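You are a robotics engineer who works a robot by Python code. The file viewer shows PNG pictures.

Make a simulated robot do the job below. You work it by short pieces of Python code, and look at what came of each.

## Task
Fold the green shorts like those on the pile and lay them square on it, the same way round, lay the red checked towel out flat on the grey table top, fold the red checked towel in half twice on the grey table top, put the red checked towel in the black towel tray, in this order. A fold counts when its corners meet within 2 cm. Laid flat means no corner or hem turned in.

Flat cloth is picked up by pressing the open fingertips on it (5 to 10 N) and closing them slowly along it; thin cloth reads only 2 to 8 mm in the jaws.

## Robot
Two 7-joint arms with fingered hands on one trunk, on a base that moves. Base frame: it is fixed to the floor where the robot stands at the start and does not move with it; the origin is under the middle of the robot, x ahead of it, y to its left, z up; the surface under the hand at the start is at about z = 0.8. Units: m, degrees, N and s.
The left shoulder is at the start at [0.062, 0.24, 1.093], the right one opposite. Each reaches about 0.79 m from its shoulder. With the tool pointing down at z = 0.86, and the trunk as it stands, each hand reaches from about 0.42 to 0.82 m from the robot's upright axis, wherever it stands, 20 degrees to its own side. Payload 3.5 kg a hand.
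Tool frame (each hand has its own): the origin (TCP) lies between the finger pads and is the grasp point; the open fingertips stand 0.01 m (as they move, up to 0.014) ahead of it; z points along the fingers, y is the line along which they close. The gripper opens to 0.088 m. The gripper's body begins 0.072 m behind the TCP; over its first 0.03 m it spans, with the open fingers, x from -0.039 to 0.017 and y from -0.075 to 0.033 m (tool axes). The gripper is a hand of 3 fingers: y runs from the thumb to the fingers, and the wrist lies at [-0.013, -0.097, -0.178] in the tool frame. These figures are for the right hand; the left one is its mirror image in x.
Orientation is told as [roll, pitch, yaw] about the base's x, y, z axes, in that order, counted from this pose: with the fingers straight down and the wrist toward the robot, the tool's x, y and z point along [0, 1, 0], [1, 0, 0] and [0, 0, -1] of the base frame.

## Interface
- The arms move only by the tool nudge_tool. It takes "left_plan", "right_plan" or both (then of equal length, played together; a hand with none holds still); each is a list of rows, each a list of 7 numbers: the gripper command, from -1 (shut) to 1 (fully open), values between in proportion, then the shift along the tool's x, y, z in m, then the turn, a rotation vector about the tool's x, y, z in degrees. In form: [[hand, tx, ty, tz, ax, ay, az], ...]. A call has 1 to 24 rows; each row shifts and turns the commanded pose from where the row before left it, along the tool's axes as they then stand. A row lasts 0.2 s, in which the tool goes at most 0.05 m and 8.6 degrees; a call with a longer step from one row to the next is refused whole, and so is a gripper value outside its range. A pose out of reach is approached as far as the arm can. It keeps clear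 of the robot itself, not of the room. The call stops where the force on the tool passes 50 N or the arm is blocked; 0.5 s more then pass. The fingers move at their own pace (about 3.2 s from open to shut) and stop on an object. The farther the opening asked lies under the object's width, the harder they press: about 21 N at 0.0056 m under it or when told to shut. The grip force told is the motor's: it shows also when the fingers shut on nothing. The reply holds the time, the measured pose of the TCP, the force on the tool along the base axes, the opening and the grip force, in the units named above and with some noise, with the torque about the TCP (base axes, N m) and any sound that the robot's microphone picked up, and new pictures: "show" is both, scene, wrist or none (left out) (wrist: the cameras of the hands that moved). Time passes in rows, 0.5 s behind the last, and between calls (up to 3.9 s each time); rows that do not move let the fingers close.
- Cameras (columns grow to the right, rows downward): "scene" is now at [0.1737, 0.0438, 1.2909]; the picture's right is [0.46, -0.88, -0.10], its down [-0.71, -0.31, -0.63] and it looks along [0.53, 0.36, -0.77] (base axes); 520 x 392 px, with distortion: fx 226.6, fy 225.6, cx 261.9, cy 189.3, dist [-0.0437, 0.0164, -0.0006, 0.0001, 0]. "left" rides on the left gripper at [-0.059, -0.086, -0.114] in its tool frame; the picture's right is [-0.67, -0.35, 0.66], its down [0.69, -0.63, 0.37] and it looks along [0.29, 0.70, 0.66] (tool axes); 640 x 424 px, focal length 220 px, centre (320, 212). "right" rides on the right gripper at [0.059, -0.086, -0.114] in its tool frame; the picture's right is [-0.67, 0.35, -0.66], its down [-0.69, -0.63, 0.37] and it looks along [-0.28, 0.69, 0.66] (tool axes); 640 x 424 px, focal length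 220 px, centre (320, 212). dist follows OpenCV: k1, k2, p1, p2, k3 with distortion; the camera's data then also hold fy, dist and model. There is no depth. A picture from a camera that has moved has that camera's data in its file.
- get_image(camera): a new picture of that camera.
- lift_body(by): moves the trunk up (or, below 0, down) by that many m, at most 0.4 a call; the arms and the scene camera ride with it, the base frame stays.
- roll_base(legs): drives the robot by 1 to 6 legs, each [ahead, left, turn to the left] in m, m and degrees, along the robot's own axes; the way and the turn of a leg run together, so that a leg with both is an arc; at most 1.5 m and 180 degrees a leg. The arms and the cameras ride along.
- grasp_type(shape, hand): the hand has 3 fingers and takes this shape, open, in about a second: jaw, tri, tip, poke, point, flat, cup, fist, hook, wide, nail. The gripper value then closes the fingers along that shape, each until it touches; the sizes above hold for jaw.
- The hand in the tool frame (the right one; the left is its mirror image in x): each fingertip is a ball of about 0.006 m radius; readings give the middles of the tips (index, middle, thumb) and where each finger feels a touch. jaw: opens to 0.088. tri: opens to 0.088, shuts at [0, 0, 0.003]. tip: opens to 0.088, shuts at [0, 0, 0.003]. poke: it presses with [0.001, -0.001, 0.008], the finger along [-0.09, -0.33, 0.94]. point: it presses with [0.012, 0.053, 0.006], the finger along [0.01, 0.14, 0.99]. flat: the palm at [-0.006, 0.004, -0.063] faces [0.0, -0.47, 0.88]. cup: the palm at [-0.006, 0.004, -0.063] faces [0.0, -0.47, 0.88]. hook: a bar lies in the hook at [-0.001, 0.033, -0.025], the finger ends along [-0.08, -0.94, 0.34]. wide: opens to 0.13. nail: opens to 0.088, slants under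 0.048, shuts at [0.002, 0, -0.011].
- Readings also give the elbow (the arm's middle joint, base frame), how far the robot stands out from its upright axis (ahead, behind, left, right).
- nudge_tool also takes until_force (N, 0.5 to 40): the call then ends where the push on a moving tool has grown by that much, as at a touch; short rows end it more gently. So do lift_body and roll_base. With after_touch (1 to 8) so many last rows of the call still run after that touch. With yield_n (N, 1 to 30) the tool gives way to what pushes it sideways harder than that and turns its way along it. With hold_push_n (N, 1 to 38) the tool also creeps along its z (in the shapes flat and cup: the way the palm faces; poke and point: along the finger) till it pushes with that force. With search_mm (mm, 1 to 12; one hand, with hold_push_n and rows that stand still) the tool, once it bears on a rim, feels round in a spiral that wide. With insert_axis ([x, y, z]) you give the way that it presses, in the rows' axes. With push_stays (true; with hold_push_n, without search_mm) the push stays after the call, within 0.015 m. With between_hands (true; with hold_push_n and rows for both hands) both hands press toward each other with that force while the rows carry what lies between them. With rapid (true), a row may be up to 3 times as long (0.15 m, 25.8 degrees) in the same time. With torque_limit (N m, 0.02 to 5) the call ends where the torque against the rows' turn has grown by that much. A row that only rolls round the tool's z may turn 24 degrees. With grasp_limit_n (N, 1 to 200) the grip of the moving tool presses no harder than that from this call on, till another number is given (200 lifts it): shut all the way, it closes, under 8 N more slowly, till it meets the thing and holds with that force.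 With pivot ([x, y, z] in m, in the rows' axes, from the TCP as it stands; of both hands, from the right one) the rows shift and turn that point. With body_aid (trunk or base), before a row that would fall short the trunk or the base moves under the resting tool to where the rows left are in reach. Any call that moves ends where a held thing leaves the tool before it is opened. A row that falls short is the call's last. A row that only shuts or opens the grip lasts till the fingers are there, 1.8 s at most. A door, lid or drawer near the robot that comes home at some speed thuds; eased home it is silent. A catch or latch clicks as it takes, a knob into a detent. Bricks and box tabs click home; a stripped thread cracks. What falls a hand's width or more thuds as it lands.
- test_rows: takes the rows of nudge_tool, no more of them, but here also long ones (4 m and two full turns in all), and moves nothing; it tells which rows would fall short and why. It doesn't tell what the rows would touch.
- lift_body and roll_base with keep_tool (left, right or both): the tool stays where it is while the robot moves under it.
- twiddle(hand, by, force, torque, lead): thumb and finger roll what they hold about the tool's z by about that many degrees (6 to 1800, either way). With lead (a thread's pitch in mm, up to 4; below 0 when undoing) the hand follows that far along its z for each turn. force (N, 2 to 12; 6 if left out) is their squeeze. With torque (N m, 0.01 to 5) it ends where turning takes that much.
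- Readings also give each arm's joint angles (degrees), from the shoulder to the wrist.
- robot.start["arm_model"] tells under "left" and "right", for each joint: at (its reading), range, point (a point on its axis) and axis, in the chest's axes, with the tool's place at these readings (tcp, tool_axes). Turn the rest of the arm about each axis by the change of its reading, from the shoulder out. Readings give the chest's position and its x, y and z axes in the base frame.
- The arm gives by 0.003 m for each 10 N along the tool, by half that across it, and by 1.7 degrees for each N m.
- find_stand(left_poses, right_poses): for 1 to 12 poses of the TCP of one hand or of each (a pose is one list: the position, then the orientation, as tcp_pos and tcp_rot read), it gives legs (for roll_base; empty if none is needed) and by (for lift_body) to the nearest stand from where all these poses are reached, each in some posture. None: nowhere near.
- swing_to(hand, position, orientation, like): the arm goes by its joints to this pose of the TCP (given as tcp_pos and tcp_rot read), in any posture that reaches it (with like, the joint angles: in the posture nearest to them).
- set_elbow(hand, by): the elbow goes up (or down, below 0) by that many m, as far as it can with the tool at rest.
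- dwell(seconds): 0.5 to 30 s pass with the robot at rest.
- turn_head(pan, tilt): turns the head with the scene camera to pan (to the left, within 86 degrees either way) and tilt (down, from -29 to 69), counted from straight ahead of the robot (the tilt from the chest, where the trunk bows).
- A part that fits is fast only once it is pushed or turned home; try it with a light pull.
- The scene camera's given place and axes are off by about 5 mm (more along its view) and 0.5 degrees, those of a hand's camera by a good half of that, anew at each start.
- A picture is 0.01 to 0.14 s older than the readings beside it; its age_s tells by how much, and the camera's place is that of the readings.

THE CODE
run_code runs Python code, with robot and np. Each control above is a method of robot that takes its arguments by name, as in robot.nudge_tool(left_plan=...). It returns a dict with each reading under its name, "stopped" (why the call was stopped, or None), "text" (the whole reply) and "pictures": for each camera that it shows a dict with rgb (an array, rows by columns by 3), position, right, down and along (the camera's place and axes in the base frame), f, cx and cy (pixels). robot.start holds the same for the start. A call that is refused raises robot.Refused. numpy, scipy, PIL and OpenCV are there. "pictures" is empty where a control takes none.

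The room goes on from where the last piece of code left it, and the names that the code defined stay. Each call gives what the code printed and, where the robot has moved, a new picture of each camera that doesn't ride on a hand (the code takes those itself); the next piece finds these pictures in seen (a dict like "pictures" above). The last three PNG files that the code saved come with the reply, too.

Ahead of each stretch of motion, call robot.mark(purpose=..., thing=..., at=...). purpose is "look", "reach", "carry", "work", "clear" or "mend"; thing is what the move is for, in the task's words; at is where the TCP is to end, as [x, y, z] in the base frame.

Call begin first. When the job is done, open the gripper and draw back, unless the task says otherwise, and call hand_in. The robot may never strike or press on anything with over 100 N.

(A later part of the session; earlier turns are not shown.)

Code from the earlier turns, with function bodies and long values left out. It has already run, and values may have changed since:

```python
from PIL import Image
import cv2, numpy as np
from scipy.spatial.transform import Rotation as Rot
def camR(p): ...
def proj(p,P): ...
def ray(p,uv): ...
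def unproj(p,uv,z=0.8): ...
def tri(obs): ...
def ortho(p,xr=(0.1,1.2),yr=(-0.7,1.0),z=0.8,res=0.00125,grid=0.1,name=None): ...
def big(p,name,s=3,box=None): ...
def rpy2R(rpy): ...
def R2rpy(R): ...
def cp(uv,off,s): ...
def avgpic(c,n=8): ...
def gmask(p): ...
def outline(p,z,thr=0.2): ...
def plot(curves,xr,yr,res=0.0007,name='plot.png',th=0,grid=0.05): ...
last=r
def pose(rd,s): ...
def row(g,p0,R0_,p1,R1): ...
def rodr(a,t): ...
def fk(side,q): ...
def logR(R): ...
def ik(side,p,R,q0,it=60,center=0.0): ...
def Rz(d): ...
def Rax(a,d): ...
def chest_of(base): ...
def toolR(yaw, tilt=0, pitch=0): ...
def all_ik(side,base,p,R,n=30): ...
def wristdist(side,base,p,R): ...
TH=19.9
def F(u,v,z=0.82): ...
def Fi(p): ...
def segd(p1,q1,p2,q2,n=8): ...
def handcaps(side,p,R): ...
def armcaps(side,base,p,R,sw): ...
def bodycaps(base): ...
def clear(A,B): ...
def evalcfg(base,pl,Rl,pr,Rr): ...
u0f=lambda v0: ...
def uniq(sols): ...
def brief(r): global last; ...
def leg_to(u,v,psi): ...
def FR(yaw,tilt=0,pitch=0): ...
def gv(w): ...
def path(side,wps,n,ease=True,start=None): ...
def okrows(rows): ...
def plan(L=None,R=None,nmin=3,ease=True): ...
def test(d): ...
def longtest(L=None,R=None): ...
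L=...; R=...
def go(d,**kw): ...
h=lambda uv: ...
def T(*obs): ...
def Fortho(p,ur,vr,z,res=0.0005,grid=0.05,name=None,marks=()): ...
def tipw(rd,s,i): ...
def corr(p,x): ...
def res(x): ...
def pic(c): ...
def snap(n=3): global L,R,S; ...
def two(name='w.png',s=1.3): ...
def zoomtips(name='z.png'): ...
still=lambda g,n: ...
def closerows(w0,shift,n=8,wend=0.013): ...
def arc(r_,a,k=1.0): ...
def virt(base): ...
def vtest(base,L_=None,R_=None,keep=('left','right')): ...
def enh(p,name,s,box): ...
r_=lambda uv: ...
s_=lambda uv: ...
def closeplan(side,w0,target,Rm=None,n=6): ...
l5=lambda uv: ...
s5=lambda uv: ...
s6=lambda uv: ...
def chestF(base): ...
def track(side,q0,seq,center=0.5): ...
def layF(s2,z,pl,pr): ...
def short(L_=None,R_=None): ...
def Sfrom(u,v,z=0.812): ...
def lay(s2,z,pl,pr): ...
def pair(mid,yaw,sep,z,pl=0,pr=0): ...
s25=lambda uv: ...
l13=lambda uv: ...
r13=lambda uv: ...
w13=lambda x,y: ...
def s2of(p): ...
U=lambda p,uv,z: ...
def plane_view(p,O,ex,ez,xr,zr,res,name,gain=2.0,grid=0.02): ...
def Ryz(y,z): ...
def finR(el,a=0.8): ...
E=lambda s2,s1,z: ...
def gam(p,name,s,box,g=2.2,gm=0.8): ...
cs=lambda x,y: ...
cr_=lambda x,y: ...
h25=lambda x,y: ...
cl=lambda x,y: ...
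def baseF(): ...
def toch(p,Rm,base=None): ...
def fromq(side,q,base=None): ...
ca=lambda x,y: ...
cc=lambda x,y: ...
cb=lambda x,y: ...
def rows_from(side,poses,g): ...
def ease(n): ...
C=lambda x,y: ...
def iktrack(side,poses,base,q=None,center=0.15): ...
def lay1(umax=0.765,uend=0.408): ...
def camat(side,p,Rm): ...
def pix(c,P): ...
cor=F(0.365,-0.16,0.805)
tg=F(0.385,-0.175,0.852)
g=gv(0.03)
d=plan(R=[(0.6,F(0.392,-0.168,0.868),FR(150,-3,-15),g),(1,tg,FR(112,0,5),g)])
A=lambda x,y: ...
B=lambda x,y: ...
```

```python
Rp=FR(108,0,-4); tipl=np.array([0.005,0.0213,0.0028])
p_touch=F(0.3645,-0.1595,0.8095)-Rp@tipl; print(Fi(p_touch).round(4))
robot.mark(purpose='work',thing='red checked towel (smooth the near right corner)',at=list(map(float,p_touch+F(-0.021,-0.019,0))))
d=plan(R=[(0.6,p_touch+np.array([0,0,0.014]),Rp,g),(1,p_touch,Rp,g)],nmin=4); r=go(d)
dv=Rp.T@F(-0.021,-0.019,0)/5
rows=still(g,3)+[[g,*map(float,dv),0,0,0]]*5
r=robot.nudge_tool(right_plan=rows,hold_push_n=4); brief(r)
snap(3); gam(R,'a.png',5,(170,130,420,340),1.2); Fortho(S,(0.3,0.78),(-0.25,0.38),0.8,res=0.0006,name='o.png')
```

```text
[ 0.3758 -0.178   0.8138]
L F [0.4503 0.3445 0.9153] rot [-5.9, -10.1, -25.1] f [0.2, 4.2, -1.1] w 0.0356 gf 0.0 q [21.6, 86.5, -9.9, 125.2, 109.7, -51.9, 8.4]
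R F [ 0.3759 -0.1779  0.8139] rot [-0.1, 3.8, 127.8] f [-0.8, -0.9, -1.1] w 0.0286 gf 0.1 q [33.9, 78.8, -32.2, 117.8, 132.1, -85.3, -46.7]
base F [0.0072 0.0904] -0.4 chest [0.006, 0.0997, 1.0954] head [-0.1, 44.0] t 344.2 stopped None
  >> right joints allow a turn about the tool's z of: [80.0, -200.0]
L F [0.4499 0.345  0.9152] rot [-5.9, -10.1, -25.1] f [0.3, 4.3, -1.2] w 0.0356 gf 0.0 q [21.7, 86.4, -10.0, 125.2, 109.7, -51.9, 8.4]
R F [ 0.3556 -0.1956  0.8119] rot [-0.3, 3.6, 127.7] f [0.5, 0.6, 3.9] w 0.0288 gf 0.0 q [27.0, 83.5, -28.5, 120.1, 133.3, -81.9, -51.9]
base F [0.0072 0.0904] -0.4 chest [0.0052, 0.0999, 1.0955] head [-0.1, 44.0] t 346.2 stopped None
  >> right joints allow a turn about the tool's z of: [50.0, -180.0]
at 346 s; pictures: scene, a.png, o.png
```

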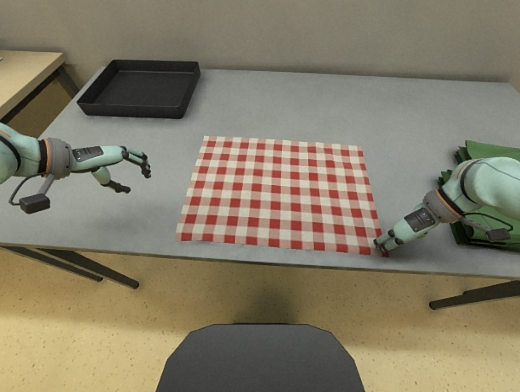

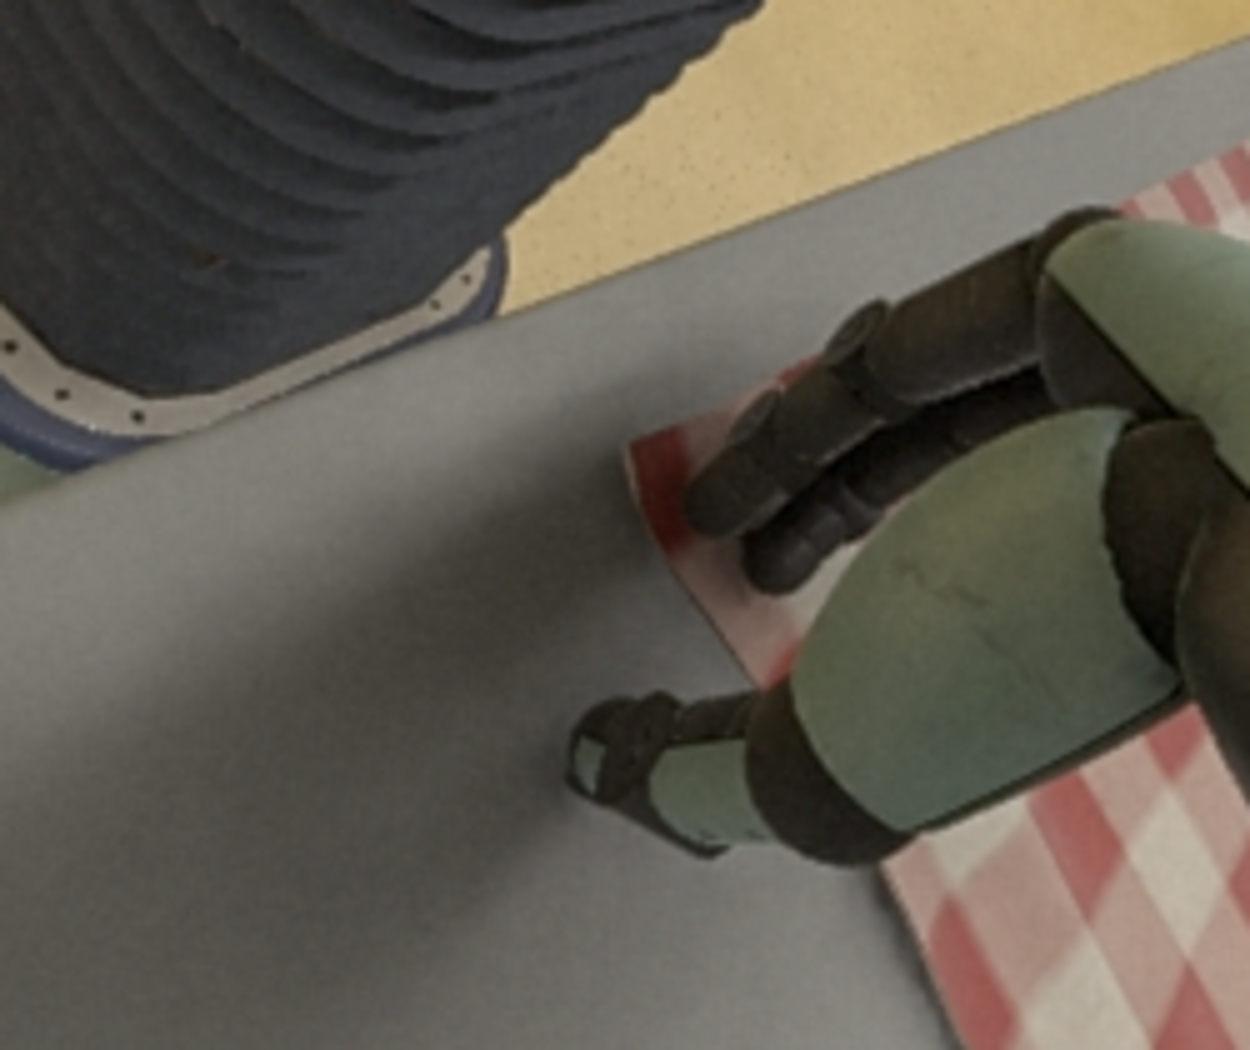

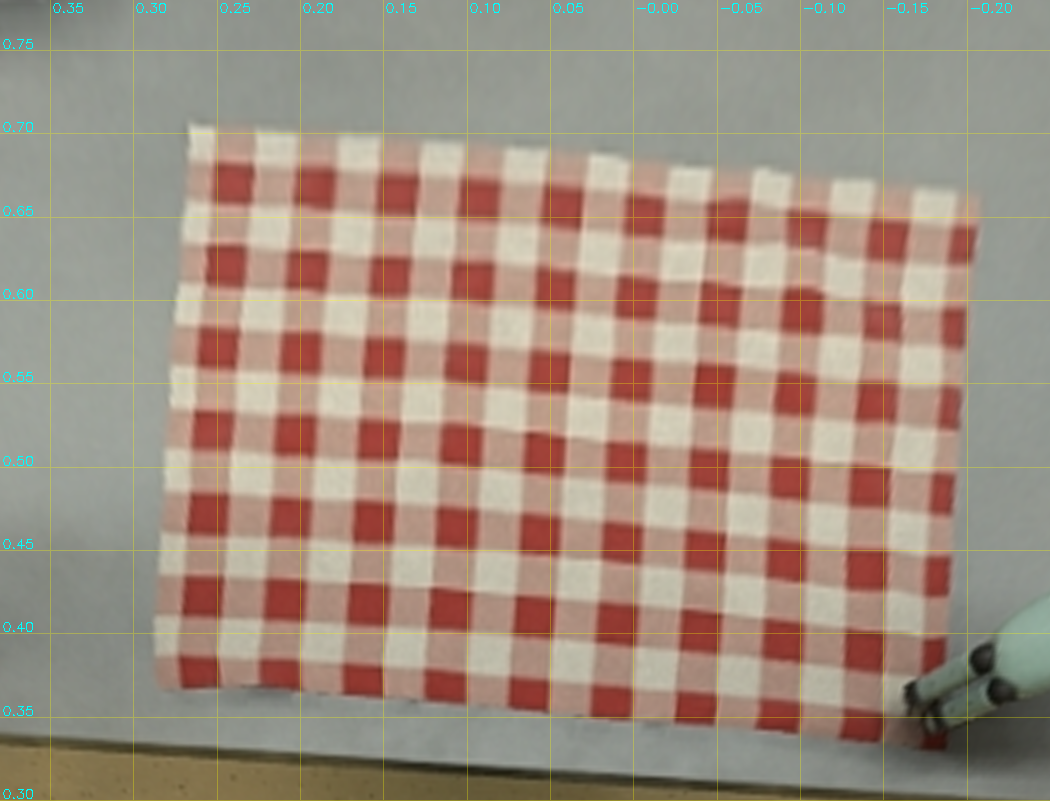

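```python
from scipy.optimize import minimize
from scipy.ndimage import map_coordinates, gaussian_filter
def projF(p,P):
    X=(Rz(TH)@np.asarray(P).T).T; return np.array(proj(p,X)).reshape(-1,2)
def fitpat(p,x0,ar,br,z=0.801,n=120,mask=None,free=5):
    # x0=(cu,cv,yaw of long axis,size_a,size_b); a: along long axis (left +), b: away from robot
    a,b=np.meshgrid(np.linspace(*ar,n),np.linspace(*br,n)); a=a.ravel(); b=b.ravel()
    tpl=np.tanh(4*np.sin(np.pi*a))+np.tanh(-4*np.sin(np.pi*b))
    im=p['rgb'].astype(float); red=gaussian_filter((im[...,0]-im[...,1])/(im[...,0]+5),0.5)
    def pts(x):
        da=np.array([np.cos(np.radians(x[2])),np.sin(np.radians(x[2]))]); db=np.array([da[1],-da[0]])
        return np.c_[np.array(x[:2])+np.outer(a*x[3],da)+np.outer(b*x[4],db),np.full(a.size,z)]
    sc=np.array([1e-3,1e-3,0.3,1e-4,1e-4])
    def full(y): x=np.array(x0,float); x[:free]+=y*sc[:free]; return x
    uv=projF(p,pts(x0)); ok=(uv[:,0]>3)&(uv[:,0]<im.shape[1]-4)&(uv[:,1]>3)&(uv[:,1]<im.shape[0]-4)
    ok&=map_coordinates(red,[uv[:,1],uv[:,0]],order=1)>0.0
    if mask is not None: ok&=mask(uv)
    def f(y):
        uv=projF(p,pts(full(y)))[ok]; v=map_coordinates(red,[uv[:,1],uv[:,0]],order=1); return -np.corrcoef(v,tpl[ok])[0,1]
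    o=minimize(f,np.zeros(free),method='Powell',options=dict(xtol=0.02,ftol=1e-5)); return full(o.x),-o.fun
x,c_=fitpat(S,(0.516,0.040,85.2,0.0247,0.0245),(-8,9),(-6,6)); print(x.round(4),c_)
cen=x[:2]; ya=x[2]; da=np.array([np.cos(np.radians(ya)),np.sin(np.radians(ya))]); db=np.array([da[1],-da[0]])
Fortho(S,(0.3,0.78),(-0.25,0.38),0.801,res=0.0005,name='o.png',marks=[cen,cen+0.13*db,cen-0.13*db]+[cen+sa*0.238*da+sb*0.168*db for sa in (1,-1) for sb in (1,-1)])
base=(0.06,0.14,0)
dirv=lambda a:np.array([np.cos(np.radians(a)),np.sin(np.radians(a))])
def duo(m,yaw,sep,z,pl,pr,flipL=True):
    # yaw: trailing direction; left hand on its left
    n=dirv(yaw+90)*sep/2; m=np.array(m)
    Lp=(F(*(m+n),z),FR(yaw-180,0,-pl) if flipL else FR(yaw,0,pl)); Rp_=(F(*(m-n),z),FR(yaw,0,pr) if flipL else FR(yaw+180,0,-pr))
    return Lp,Rp_
sep=0.26
W=[duo(cen,ya,sep,0.86,0,0),duo(cen,ya,sep,0.811,0,0),duo(cen+[0.02,0.01],ya-5,sep,0.93,10,5),duo((0.60,0.10),60,sep,1.04,35,15),duo((0.69,0.17),42,sep,1.045,55,30),duo((0.58,0.07),42,sep,0.94,55,35),duo((0.475,-0.02),42,sep,0.835,50,35)]
print(vtest(base,[w[0] for w in W],[w[1] for w in W],keep=()))
for s,i in (('left',0),('right',1)):
    for o in iktrack(s,[w[i] for w in W],base): print('  ',s,o)
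```

```text
[ 0.5177  0.0407 85.5427  0.0247  0.0246] 0.9260741457765576
['every row is in reach;']
   left (array([ 73.,  27., -62., 119.,  90., -80.,  28.]), np.float64(0.0), np.float64(0.365))
   left (array([ 67.,  26., -65., 116.,  83., -77.,  22.]), np.float64(0.0), np.float64(0.374))
   left (array([ 89.,  30., -61., 114., 112., -89.,  27.]), np.float64(0.0), np.float64(0.39))
   left (array([ 114.,   39.,  -69.,   99.,  148., -116.,    5.]), np.float64(0.0001), np.float64(0.456))
   left (array([ 113.,   47.,  -76.,   94.,  135., -124.,  -24.]), np.float64(0.0001), np.float64(0.471))
   left (array([ 114.,   31.,  -86.,  108.,  126., -110.,   -2.]), np.float64(0.0), np.float64(0.416))
   left (array([ 109.,    8.,  -91.,  103.,  115., -100.,   11.]), np.float64(0.0), np.float64(0.424))
   right (array([ 70.,  42., -43.,  74., 120., -88., -23.]), np.float64(0.0), np.float64(0.521))
   right (array([ 66.,  38., -42.,  71., 115., -86., -28.]), np.float64(0.0), np.float64(0.527))
   right (array([ 74.,  42., -36.,  73., 122., -93., -16.]), np.float64(0.0), np.float64(0.525))
   right (array([ 81.,  44., -31.,  73., 112., -83.,   1.]), np.float64(0.0), np.float64(0.528))
   right (array([ 78.,  37., -30.,  73.,  83., -58.,  10.]), np.float64(0.0), np.float64(0.528))
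   right (array([ 44.,  55., -22., 105.,  80., -42.,   7.]), np.float64(0.0), np.float64(0.414))
   right (array([ 10.,  64., -12., 113., 103., -24., -33.]), np.float64(0.0), np.float64(0.373))
at 346 s; pictures: scene, o.png
```

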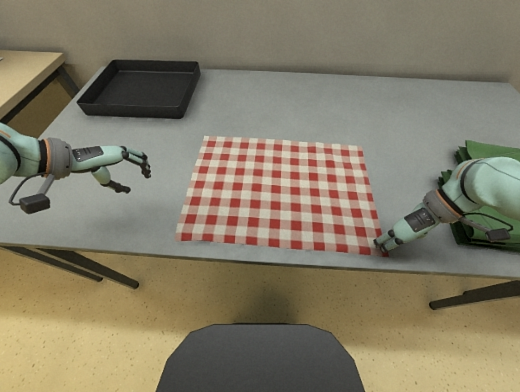

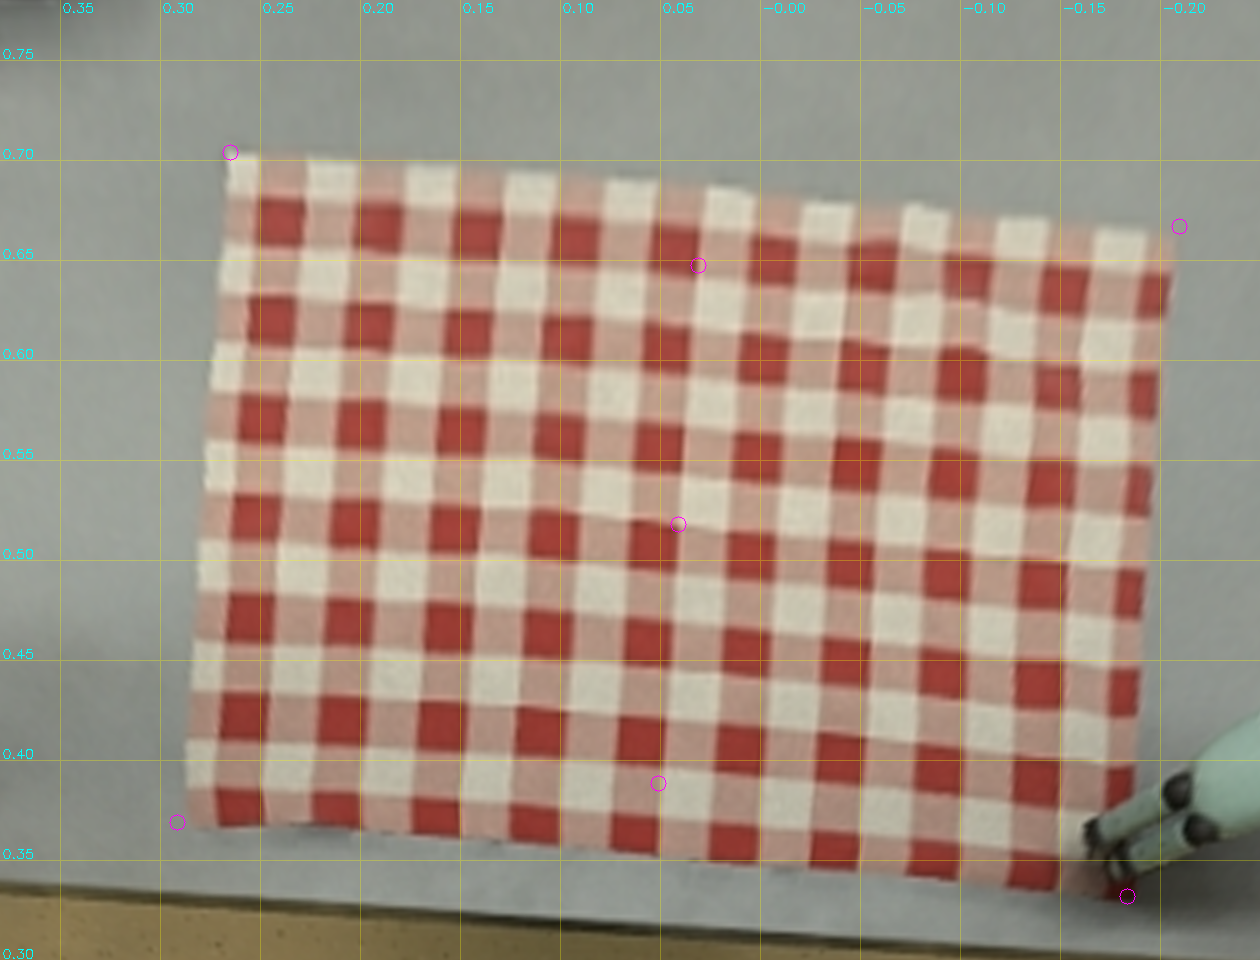

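```python
w0=0.034; g=gv(w0); b0=baseF(); sh=F(b0[0]-base[0],b0[1]-base[1],0)
HL,HR=duo(cen,ya,sep,0.868,0,0)
pR,RR=pose(last,'right')
d=plan(L=[(1,HL[0]+sh+[0,0,0.0],HL[1],g)],R=[(0.22,pR+F(0.008,0.003,0.04),RR,gv(0.03)),(1,HR[0]+sh,HR[1],g)]); test(d)
robot.mark(purpose='reach',thing='middle line of the red checked towel',at=list(map(float,HR[0])))
r=go(d)
r=robot.roll_base(legs=[leg_to(*base)]); brief(r)
snap(4); two('w.png'); big(S,'s.png',3,(130,110,430,330))
```

```text
11 rows: ['every row is in reach']
L F [0.3357 0.0009 0.8671] rot [0.1, 0.3, -74.4] f [-1.7, 3.6, -2.2] w 0.0356 gf 0.1 q [72.6, 26.6, -60.3, 119.2, 90.9, -83.4, 29.3]
R F [ 0.5932 -0.0195  0.8654] rot [0.2, 0.6, 105.7] f [0.4, -1.2, -1.5] w 0.0316 gf 0.1 q [72.6, 43.4, -46.2, 74.7, 121.6, -87.5, -23.1]
base F [0.0072 0.0904] -0.4 chest [0.0076, 0.0999, 1.0959] head [-0.1, 44.0] t 348.8 stopped None
  >> left joints allow a turn about the tool's z of: [110.0, -90.0]
  >> right joints allow a turn about the tool's z of: [140.0, -60.0]
L F [0.3911 0.0531 0.8674] rot [0.1, 0.2, -73.9] f [-1.7, 1.6, -0.6] w 0.0356 gf 0.0 q [72.5, 26.6, -60.2, 119.3, 90.8, -83.3, 29.3]
R F [0.6484 0.0349 0.8653] rot [-0.2, 0.5, 106.0] f [0.6, 0.3, -3.8] w 0.0316 gf 0.0 q [72.4, 43.5, -46.2, 75.1, 121.1, -87.1, -23.0]
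base F [0.0556 0.1412] 0.3 chest [0.0419, 0.166, 1.0959] head [-0.1, 44.0] t 350.4 stopped None
at 350 s; pictures: scene, w.png, s.png
```

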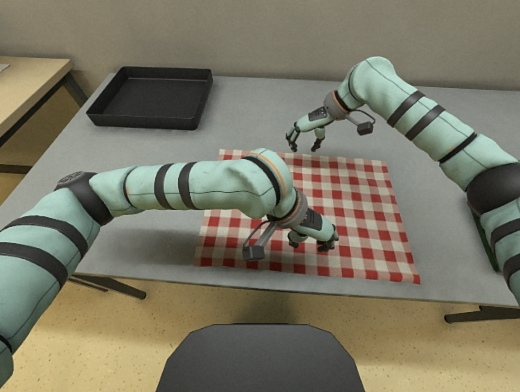

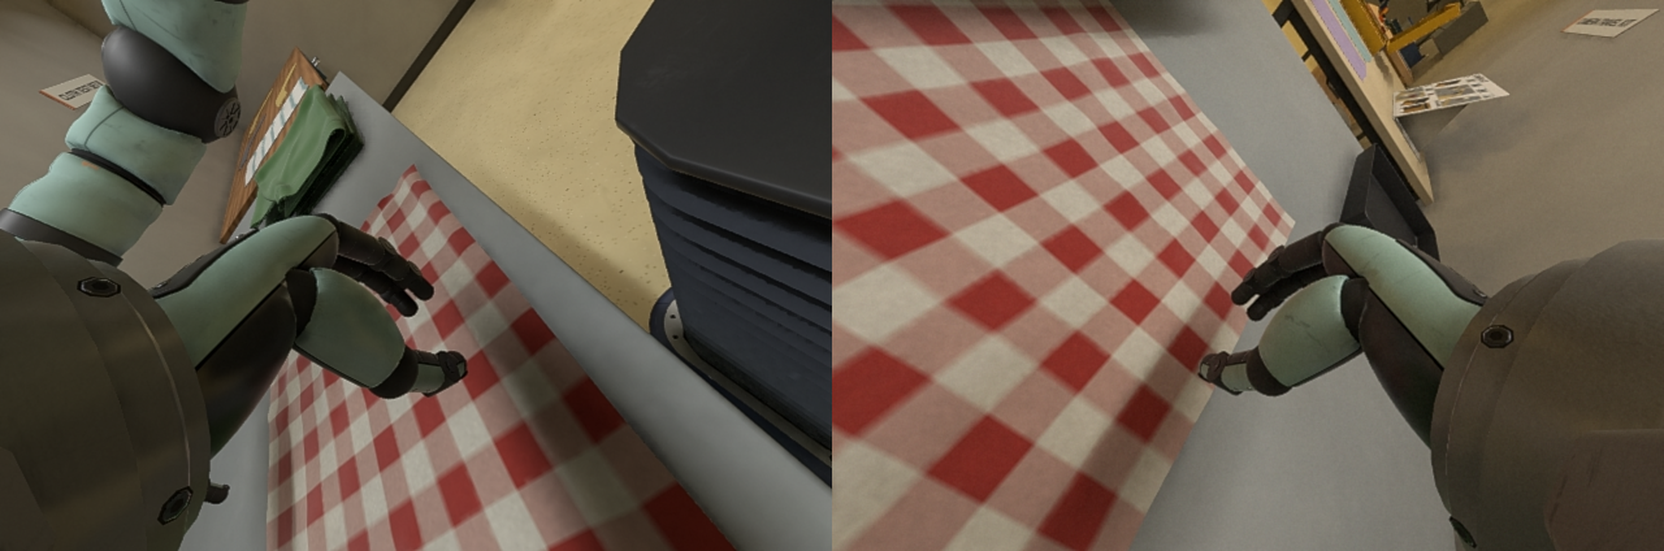

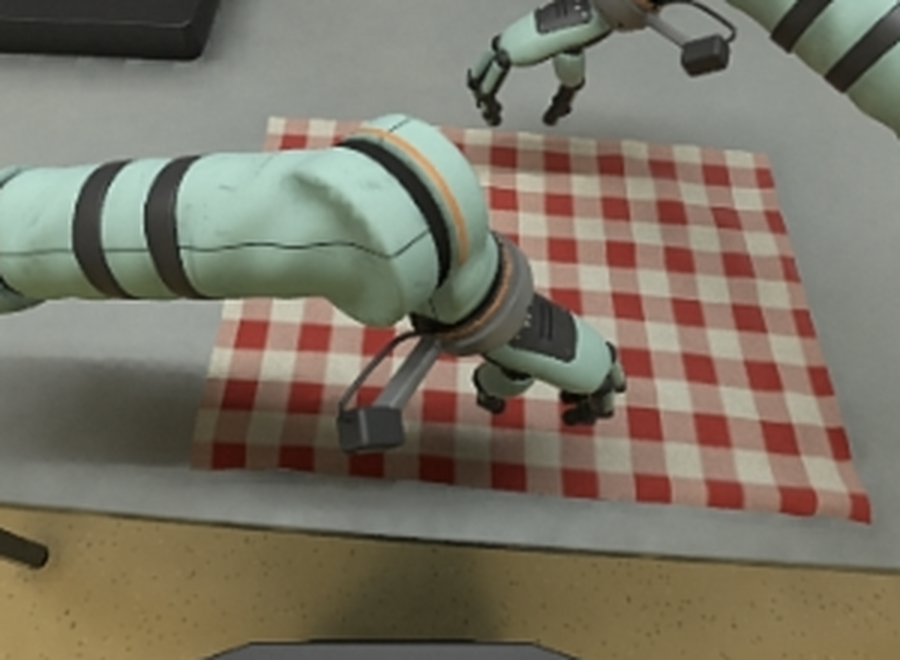

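```python
def onpat(x,a,b):
    da=dirv(x[2]); db=np.array([da[1],-da[0]]); return np.array(x[:2])+a*x[3]*da+b*x[4]*db
x0=x.copy()
for z in (0.799,0.801,0.803):
    xl,cl=fitpat(L,x0,(-3,3),(-6.5,-2),z=z); xr,cr_=fitpat(R,x0,(-3,3),(2,6.5),z=z)
    print(z,'L',xl.round(4),round(cl,3),onpat(xl,0,-5.3).round(4),'R',xr.round(4),round(cr_,3),onpat(xr,0,5.3).round(4))
xs,cs=fitpat(S,x0,(-8,9),(-6,6)); print('S',xs.round(4),cs,onpat(xs,0,-5.3).round(4),onpat(xs,0,5.3).round(4))
def tipsimg(side,P,name,box,s=6):
    p,Rm=pose(last,side); im=np.array(Image.fromarray(P['rgb']).crop(box).resize(((box[2]-box[0])*s,(box[3]-box[1])*s),Image.LANCZOS))
    im=(255*(im/255.)**0.7).astype(np.uint8)
    for t_ in last[side+'_fingertips']:
        X=p+Rm@np.array(t_); uv=np.array(proj(P,X)).reshape(-1); rad=0.006*P['f']/((X-P['position'])@P['along'])
        cv2.circle(im,(int((uv[0]+0.5-box[0])*s),int((uv[1]+0.5-box[1])*s)),int(rad*s),(0,255,0),1)
    if name: Image.fromarray(im).save(name)
    return im
Image.fromarray(np.hstack([tipsimg('left',L,None,(280,190,380,320)),tipsimg('right',R,None,(260,190,360,320))])).save('t.png')
im=np.hstack([Fortho(L,(0.33,0.50),(-0.04,0.14),0.801,res=0.00025,grid=0.02),Fortho(R,(0.54,0.71),(-0.06,0.12),0.801,res=0.00025,grid=0.02)]); Image.fromarray(im).save('o.png')
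Image.fromarray(np.hstack([tipsimg('left',S,None,(280,220,345,265),10),tipsimg('right',S,None,(275,120,340,165),10)])).save('s.png')
```

```text
0.799 L [ 0.5193  0.0362 84.8368  0.0254  0.0243] 0.846 [0.3909 0.0478] R [ 0.5164  0.0427 84.5711  0.0252  0.0251] 0.949 [0.6491 0.0301]
0.801 L [ 0.5174  0.0374 84.9106  0.0251  0.0241] 0.853 [0.3904 0.0487] R [ 0.5171  0.0418 84.5458  0.0249  0.0249] 0.949 [0.6483 0.0292]
0.803 L [ 0.5163  0.0387 85.014   0.0248  0.0239] 0.862 [0.3899 0.0497] R [ 0.5179  0.0408 84.554   0.0247  0.0246] 0.949 [0.6476 0.0284]
S [ 0.5175  0.0403 85.4546  0.0247  0.0246] 0.8219831048205716 [0.3876 0.0506] [0.6474 0.03  ]
at 350 s; pictures: t.png, o.png, s.png
```

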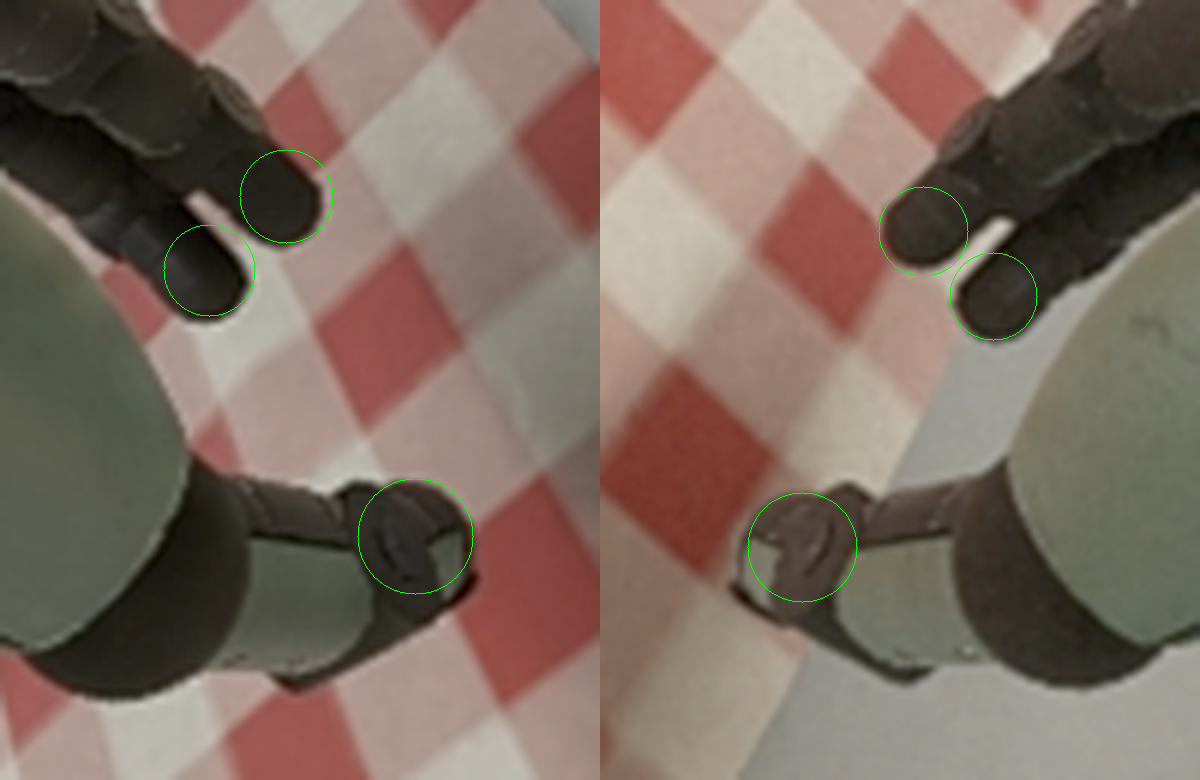

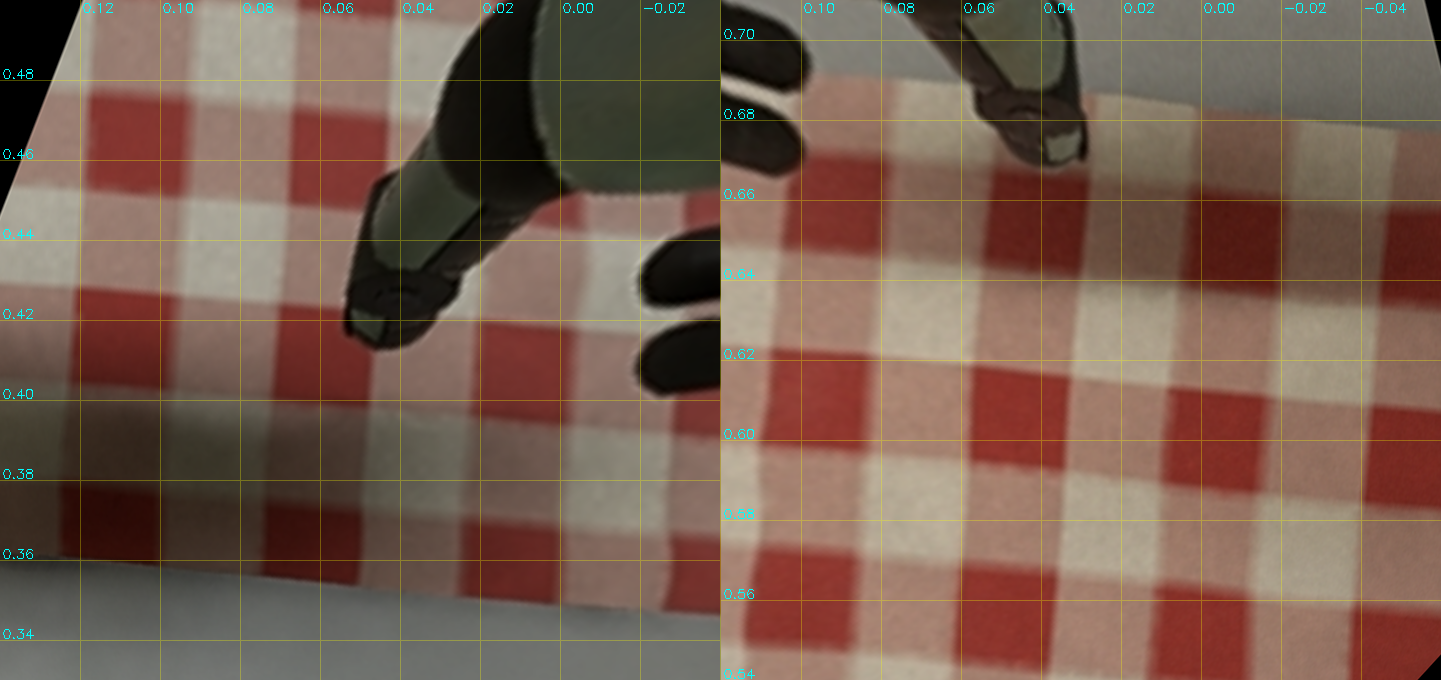

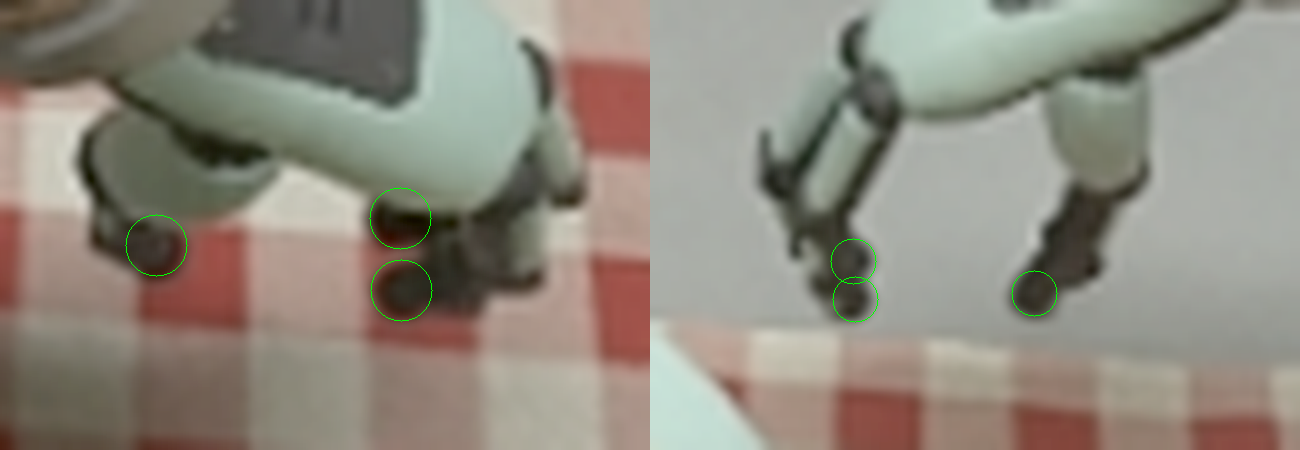

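```python
ya=85.3; pn=np.array([0.389,0.0493]); pf_=np.array([0.648,0.0292]); gL=gv(0.0356); gR=gv(0.0356)
d=plan(L=[(0.6,F(*pn,0.83),FR(ya-180),gL),(1,F(*pn,0.8145),FR(ya-180),gL)],R=[(0.6,F(*pf_,0.83),FR(ya),gR),(1,F(*pf_,0.8145),FR(ya),gR)],nmin=4)
r=go(d)
r=robot.nudge_tool(left_plan=still(gL,4),right_plan=still(gR,4),hold_push_n=6); brief(r)
for l in r['text'].split('\n'):
    if 'fingertips' in l or 'touch' in l: print(l)
snap(3)
Image.fromarray(np.hstack([tipsimg('left',L,None,(270,180,390,330)),tipsimg('right',R,None,(250,180,370,330))])).save('t.png')
for s,P,br in (('left',L,(-6.5,-3)),('right',R,(3,6.5))):
    xx,cc=fitpat(P,x0,(-2.5,2.5),br,z=0.802); p,Rm=pose(last,s); dA=dirv(xx[2])
    print(s,xx.round(4),round(cc,3),[round(float((Fi(p+Rm@np.array(t_))[:2]-xx[:2])@dA),4) for t_ in last[s+'_fingertips']],[round(float((p+Rm@np.array(t_))[2]),4) for t_ in last[s+'_fingertips']])
```

```text
L F [0.3896 0.05   0.8149] rot [-0.1, 0.0, -74.8] f [-2.1, 3.5, -0.2] w 0.0362 gf 0.1 q [65.9, 25.0, -63.6, 115.7, 83.9, -79.1, 22.2]
R F [0.6483 0.0305 0.8144] rot [0.0, 0.1, 105.2] f [0.3, -1.1, -1.5] w 0.0332 gf 0.0 q [67.5, 41.0, -45.8, 72.2, 117.0, -82.9, -28.5]
base F [0.0553 0.1411] 0.3 chest [0.0416, 0.1658, 1.0959] head [-0.1, 44.0] t 352.1 stopped None
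  >> left joints allow a turn about the tool's z of: [260.0, -80.0]
  >> right joints allow a turn about the tool's z of: [140.0, -50.0]
L F [0.3889 0.0498 0.8102] rot [0.1, -0.2, -74.9] f [-1.0, 2.1, 9.7] w 0.0362 gf 0.1 q [65.2, 24.9, -63.9, 115.2, 83.1, -78.4, 21.3]
R F [0.648  0.0311 0.8107] rot [-0.1, 0.0, 105.2] f [1.2, -1.0, 6.1] w 0.0348 gf 0.0 q [67.2, 40.5, -45.8, 71.6, 116.6, -82.5, -29.3]
base F [0.0554 0.1411] 0.3 chest [0.04, 0.1654, 1.0962] head [-0.1, 44.0] t 353.4 stopped None
  >> left_mean force: [-1.38, 2.52, 3.77]
  >> right_mean force: [0.86, -0.79, 3.52]
  >> left joints allow a turn about the tool's z of: [260.0, -90.0]
  >> right joints allow a turn about the tool's z of: [150.0, -50.0]
left_fingertips: [[-0.0052, 0.023, 0.0028], [0.0087, 0.0234, 0.003], [0.0, -0.0244, 0.0017]]
right_fingertips: [[0.0048, 0.0229, 0.0036], [-0.0086, 0.024, 0.003], [-0.0002, -0.0252, 0.003]]
left [ 0.5134  0.0379 84.8081  0.0249  0.0235] 0.701 [-0.0225, -0.0228, 0.0249] [0.8075, 0.8073, 0.8084]
right [ 0.5197  0.0419 84.2327  0.0249  0.0242] 0.865 [0.0249, 0.0263, -0.0231] [0.8071, 0.8077, 0.8077]
at 353 s; pictures: scene, t.png
```

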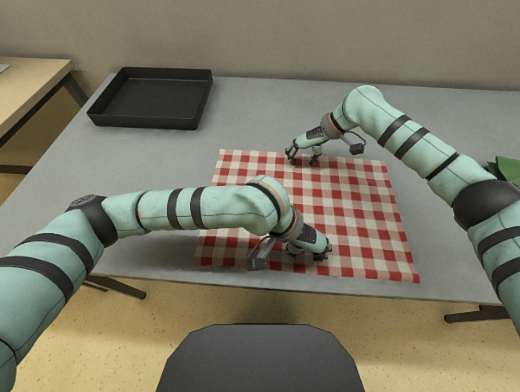

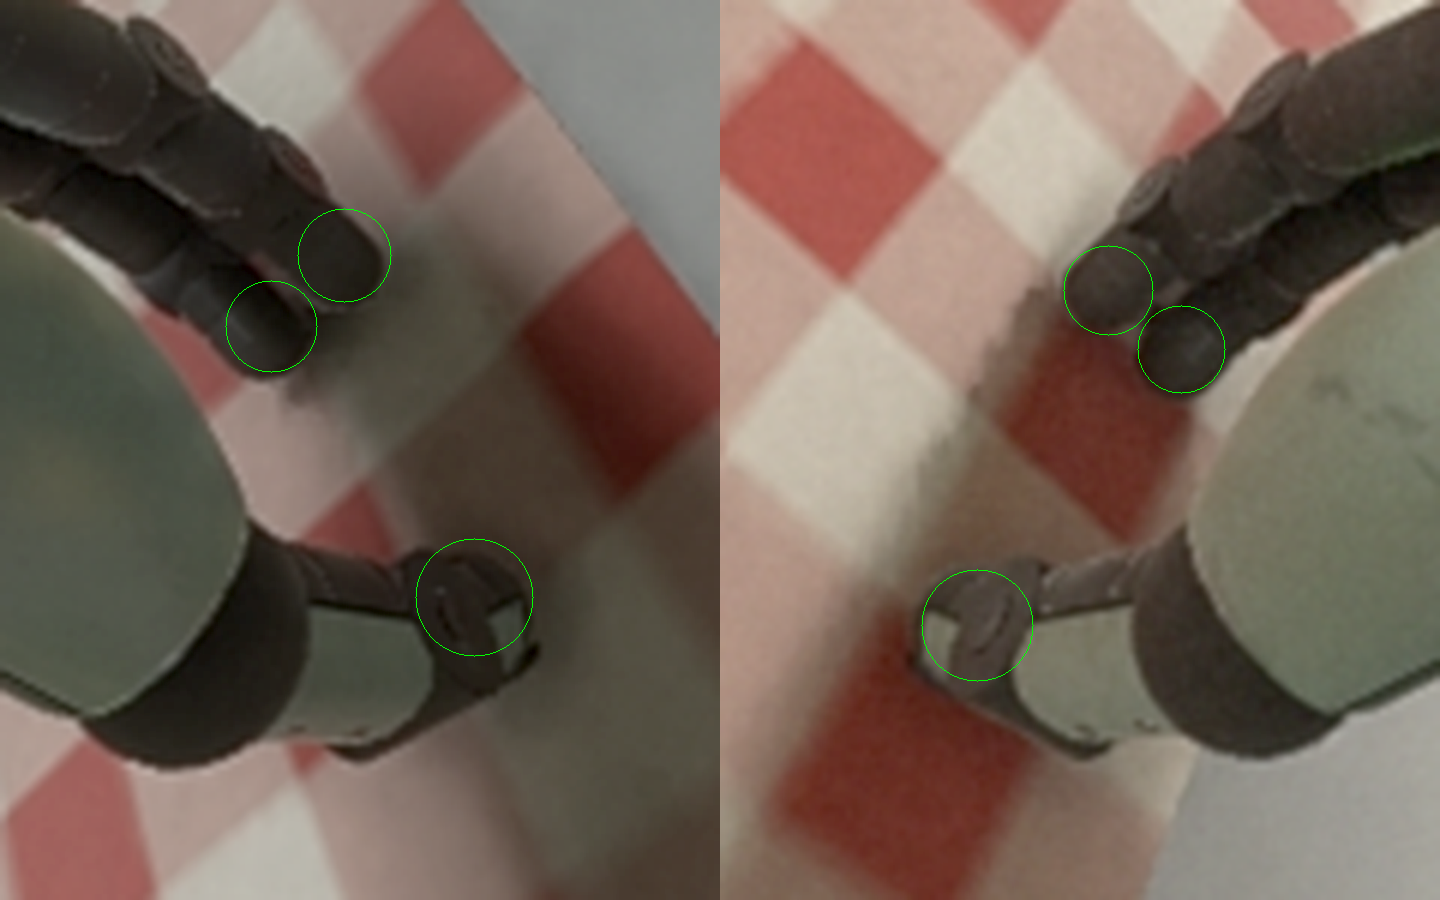

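```python
robot.mark(purpose='work',thing='red checked towel (first fold)',at=list(map(float,F(0.56,-0.11,0.835))))
cr0=closerows(0.0356,0,n=6)
r=robot.nudge_tool(left_plan=cr0,right_plan=cr0,hold_push_n=6); brief(r)
print(last['left_fingertips'],last['right_fingertips'])
snap(3); two('w.png'); big(S,'s.png',3.5,(170,110,440,310))
```

```text
L F [0.3887 0.0499 0.8113] rot [0.0, -0.1, -74.9] f [-1.8, 2.5, 5.7] w 0.0 gf 20.8 q [65.5, 24.9, -63.9, 115.2, 83.4, -78.5, 21.5]
R F [0.6474 0.0304 0.811 ] rot [0.0, 0.0, 105.2] f [0.1, -2.1, 5.5] w 0.0 gf 20.4 q [67.2, 40.6, -45.8, 71.7, 116.7, -82.7, -29.2]
base F [0.0553 0.1411] 0.3 chest [0.0398, 0.1654, 1.096] head [-0.1, 44.0] t 358.6 stopped None
  >> left_mean force: [-0.19, 2.75, 5.85]
  >> right_mean force: [0.15, -0.34, 6.12]
  >> left joints allow a turn about the tool's z of: [260.0, -90.0]
  >> right joints allow a turn about the tool's z of: [150.0, -50.0]
[[-0.0062, 0.0036, 0.0041], [0.0078, 0.0027, 0.0038], [0.0012, -0.0043, 0.0029]] [[0.0046, 0.0018, 0.0027], [-0.0113, 0.0003, 0.0027], [-0.0004, -0.0029, 0.0023]]
at 359 s; pictures: scene, w.png, s.png
```

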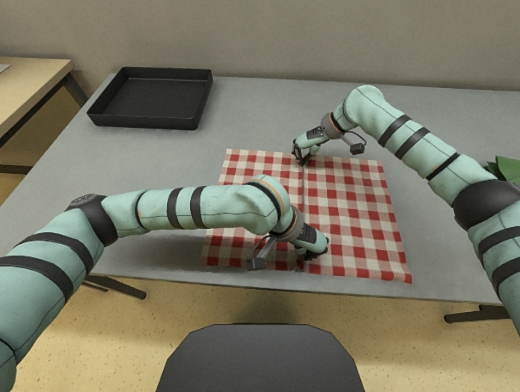

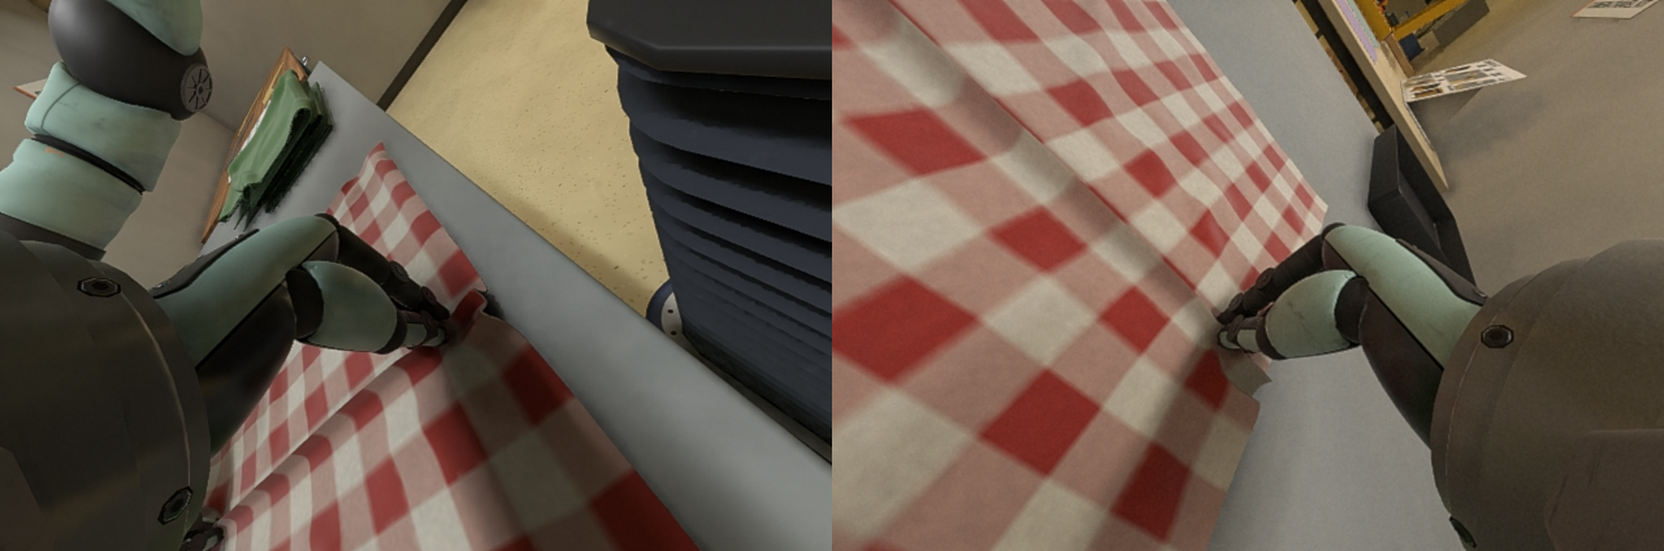

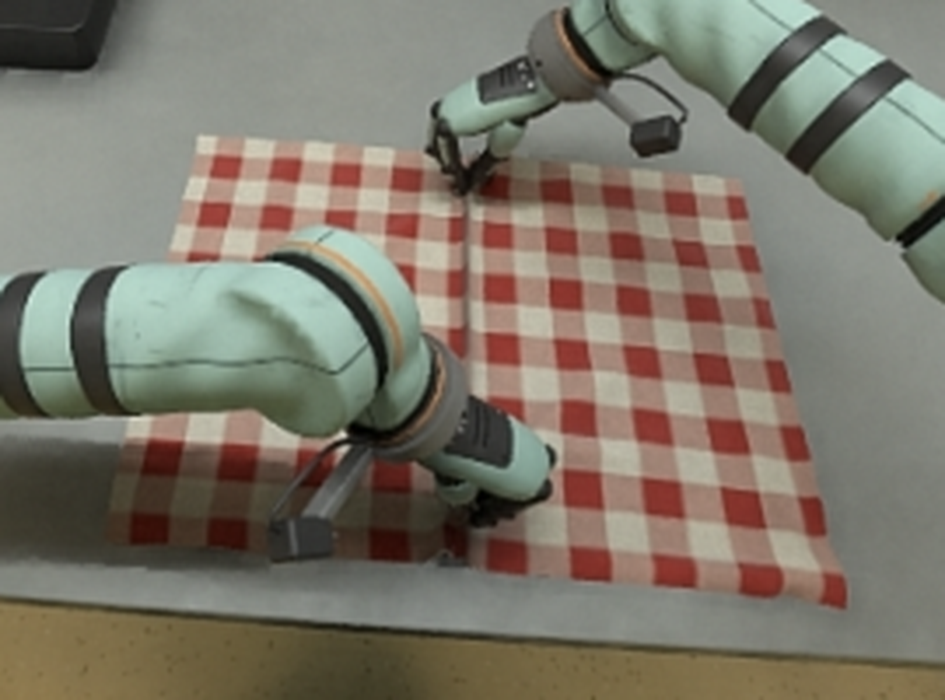

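```python
S_=lambda x,y:(170+x/3.5,110+y/3.5)
cs=[U(S,S_(*q),0.801)[:2] for q in ((107,544),(197,135),(742,180),(847,607))]
pl,pr=Fi(pose(last,'left')[0])[:2],Fi(pose(last,'right')[0])[:2]; mid=(pl+pr)/2; sep=float(np.linalg.norm(pl-pr)); yl=np.degrees(np.arctan2(*(pr-pl)[::-1]))+90
print([round(float((c-mid)@dirv(yl)),4) for c in cs],sep,yl)
y1=42; m1=np.array([0.50,0.012]); st=m1+0.265*dirv(y1)
W=[(0.22,duo(mid+[0.003,0],yl,sep,0.90,3,2)),(0.47,duo(mid+[0.025,0.01],yl-4,sep,1.01,15,10)),(0.72,duo((0.61,0.11),62,sep,1.06,35,22)),(1,duo(st,y1,sep,1.05,45,30))]
d=plan(L=[(f,*w[0],-1) for f,w in W],R=[(f,*w[1],-1) for f,w in W],nmin=18); test(d)
def seps(d):
    out=[]; P={s:list(pose(last,s)) for s in ('left','right')}
    for i in range(len(d['left_plan'])):
        for s in P:
            rw=d[s+'_plan'][i]; P[s][0]=P[s][0]+P[s][1]@np.array(rw[1:4]); P[s][1]=P[s][1]@Rot.from_rotvec(rw[4:],degrees=True).as_matrix()
        out.append(np.linalg.norm(P['left'][0]-P['right'][0]))
    return np.round(out,4)
print(seps(d))
```

```text
[0.2175, 0.2194, -0.2283, -0.2213] 0.2594380465544712 85.68440116690444
18 rows: ['every row is in reach']
[0.2594 0.2594 0.2594 0.2594 0.2594 0.2595 0.2596 0.2596 0.2591 0.2579 0.2579 0.2592 0.2599 0.2602 0.2601 0.26   0.2597 0.2594]
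at 359 s; pictures: scene
```

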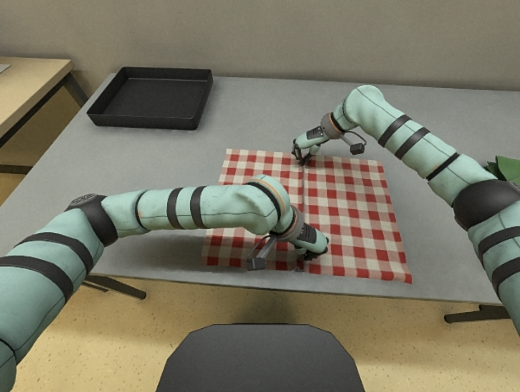

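```python
Fortho(S,(0.3,0.74),(-0.24,0.32),0.801,res=0.0004,name='o.png',marks=[pl,pr]+[mid+sa*0.22*dirv(yl)+sb*0.168*dirv(yl-90) for sa in (1,-1) for sb in (1,-1)]);
```

```text
at 359 s; pictures: o.png
```

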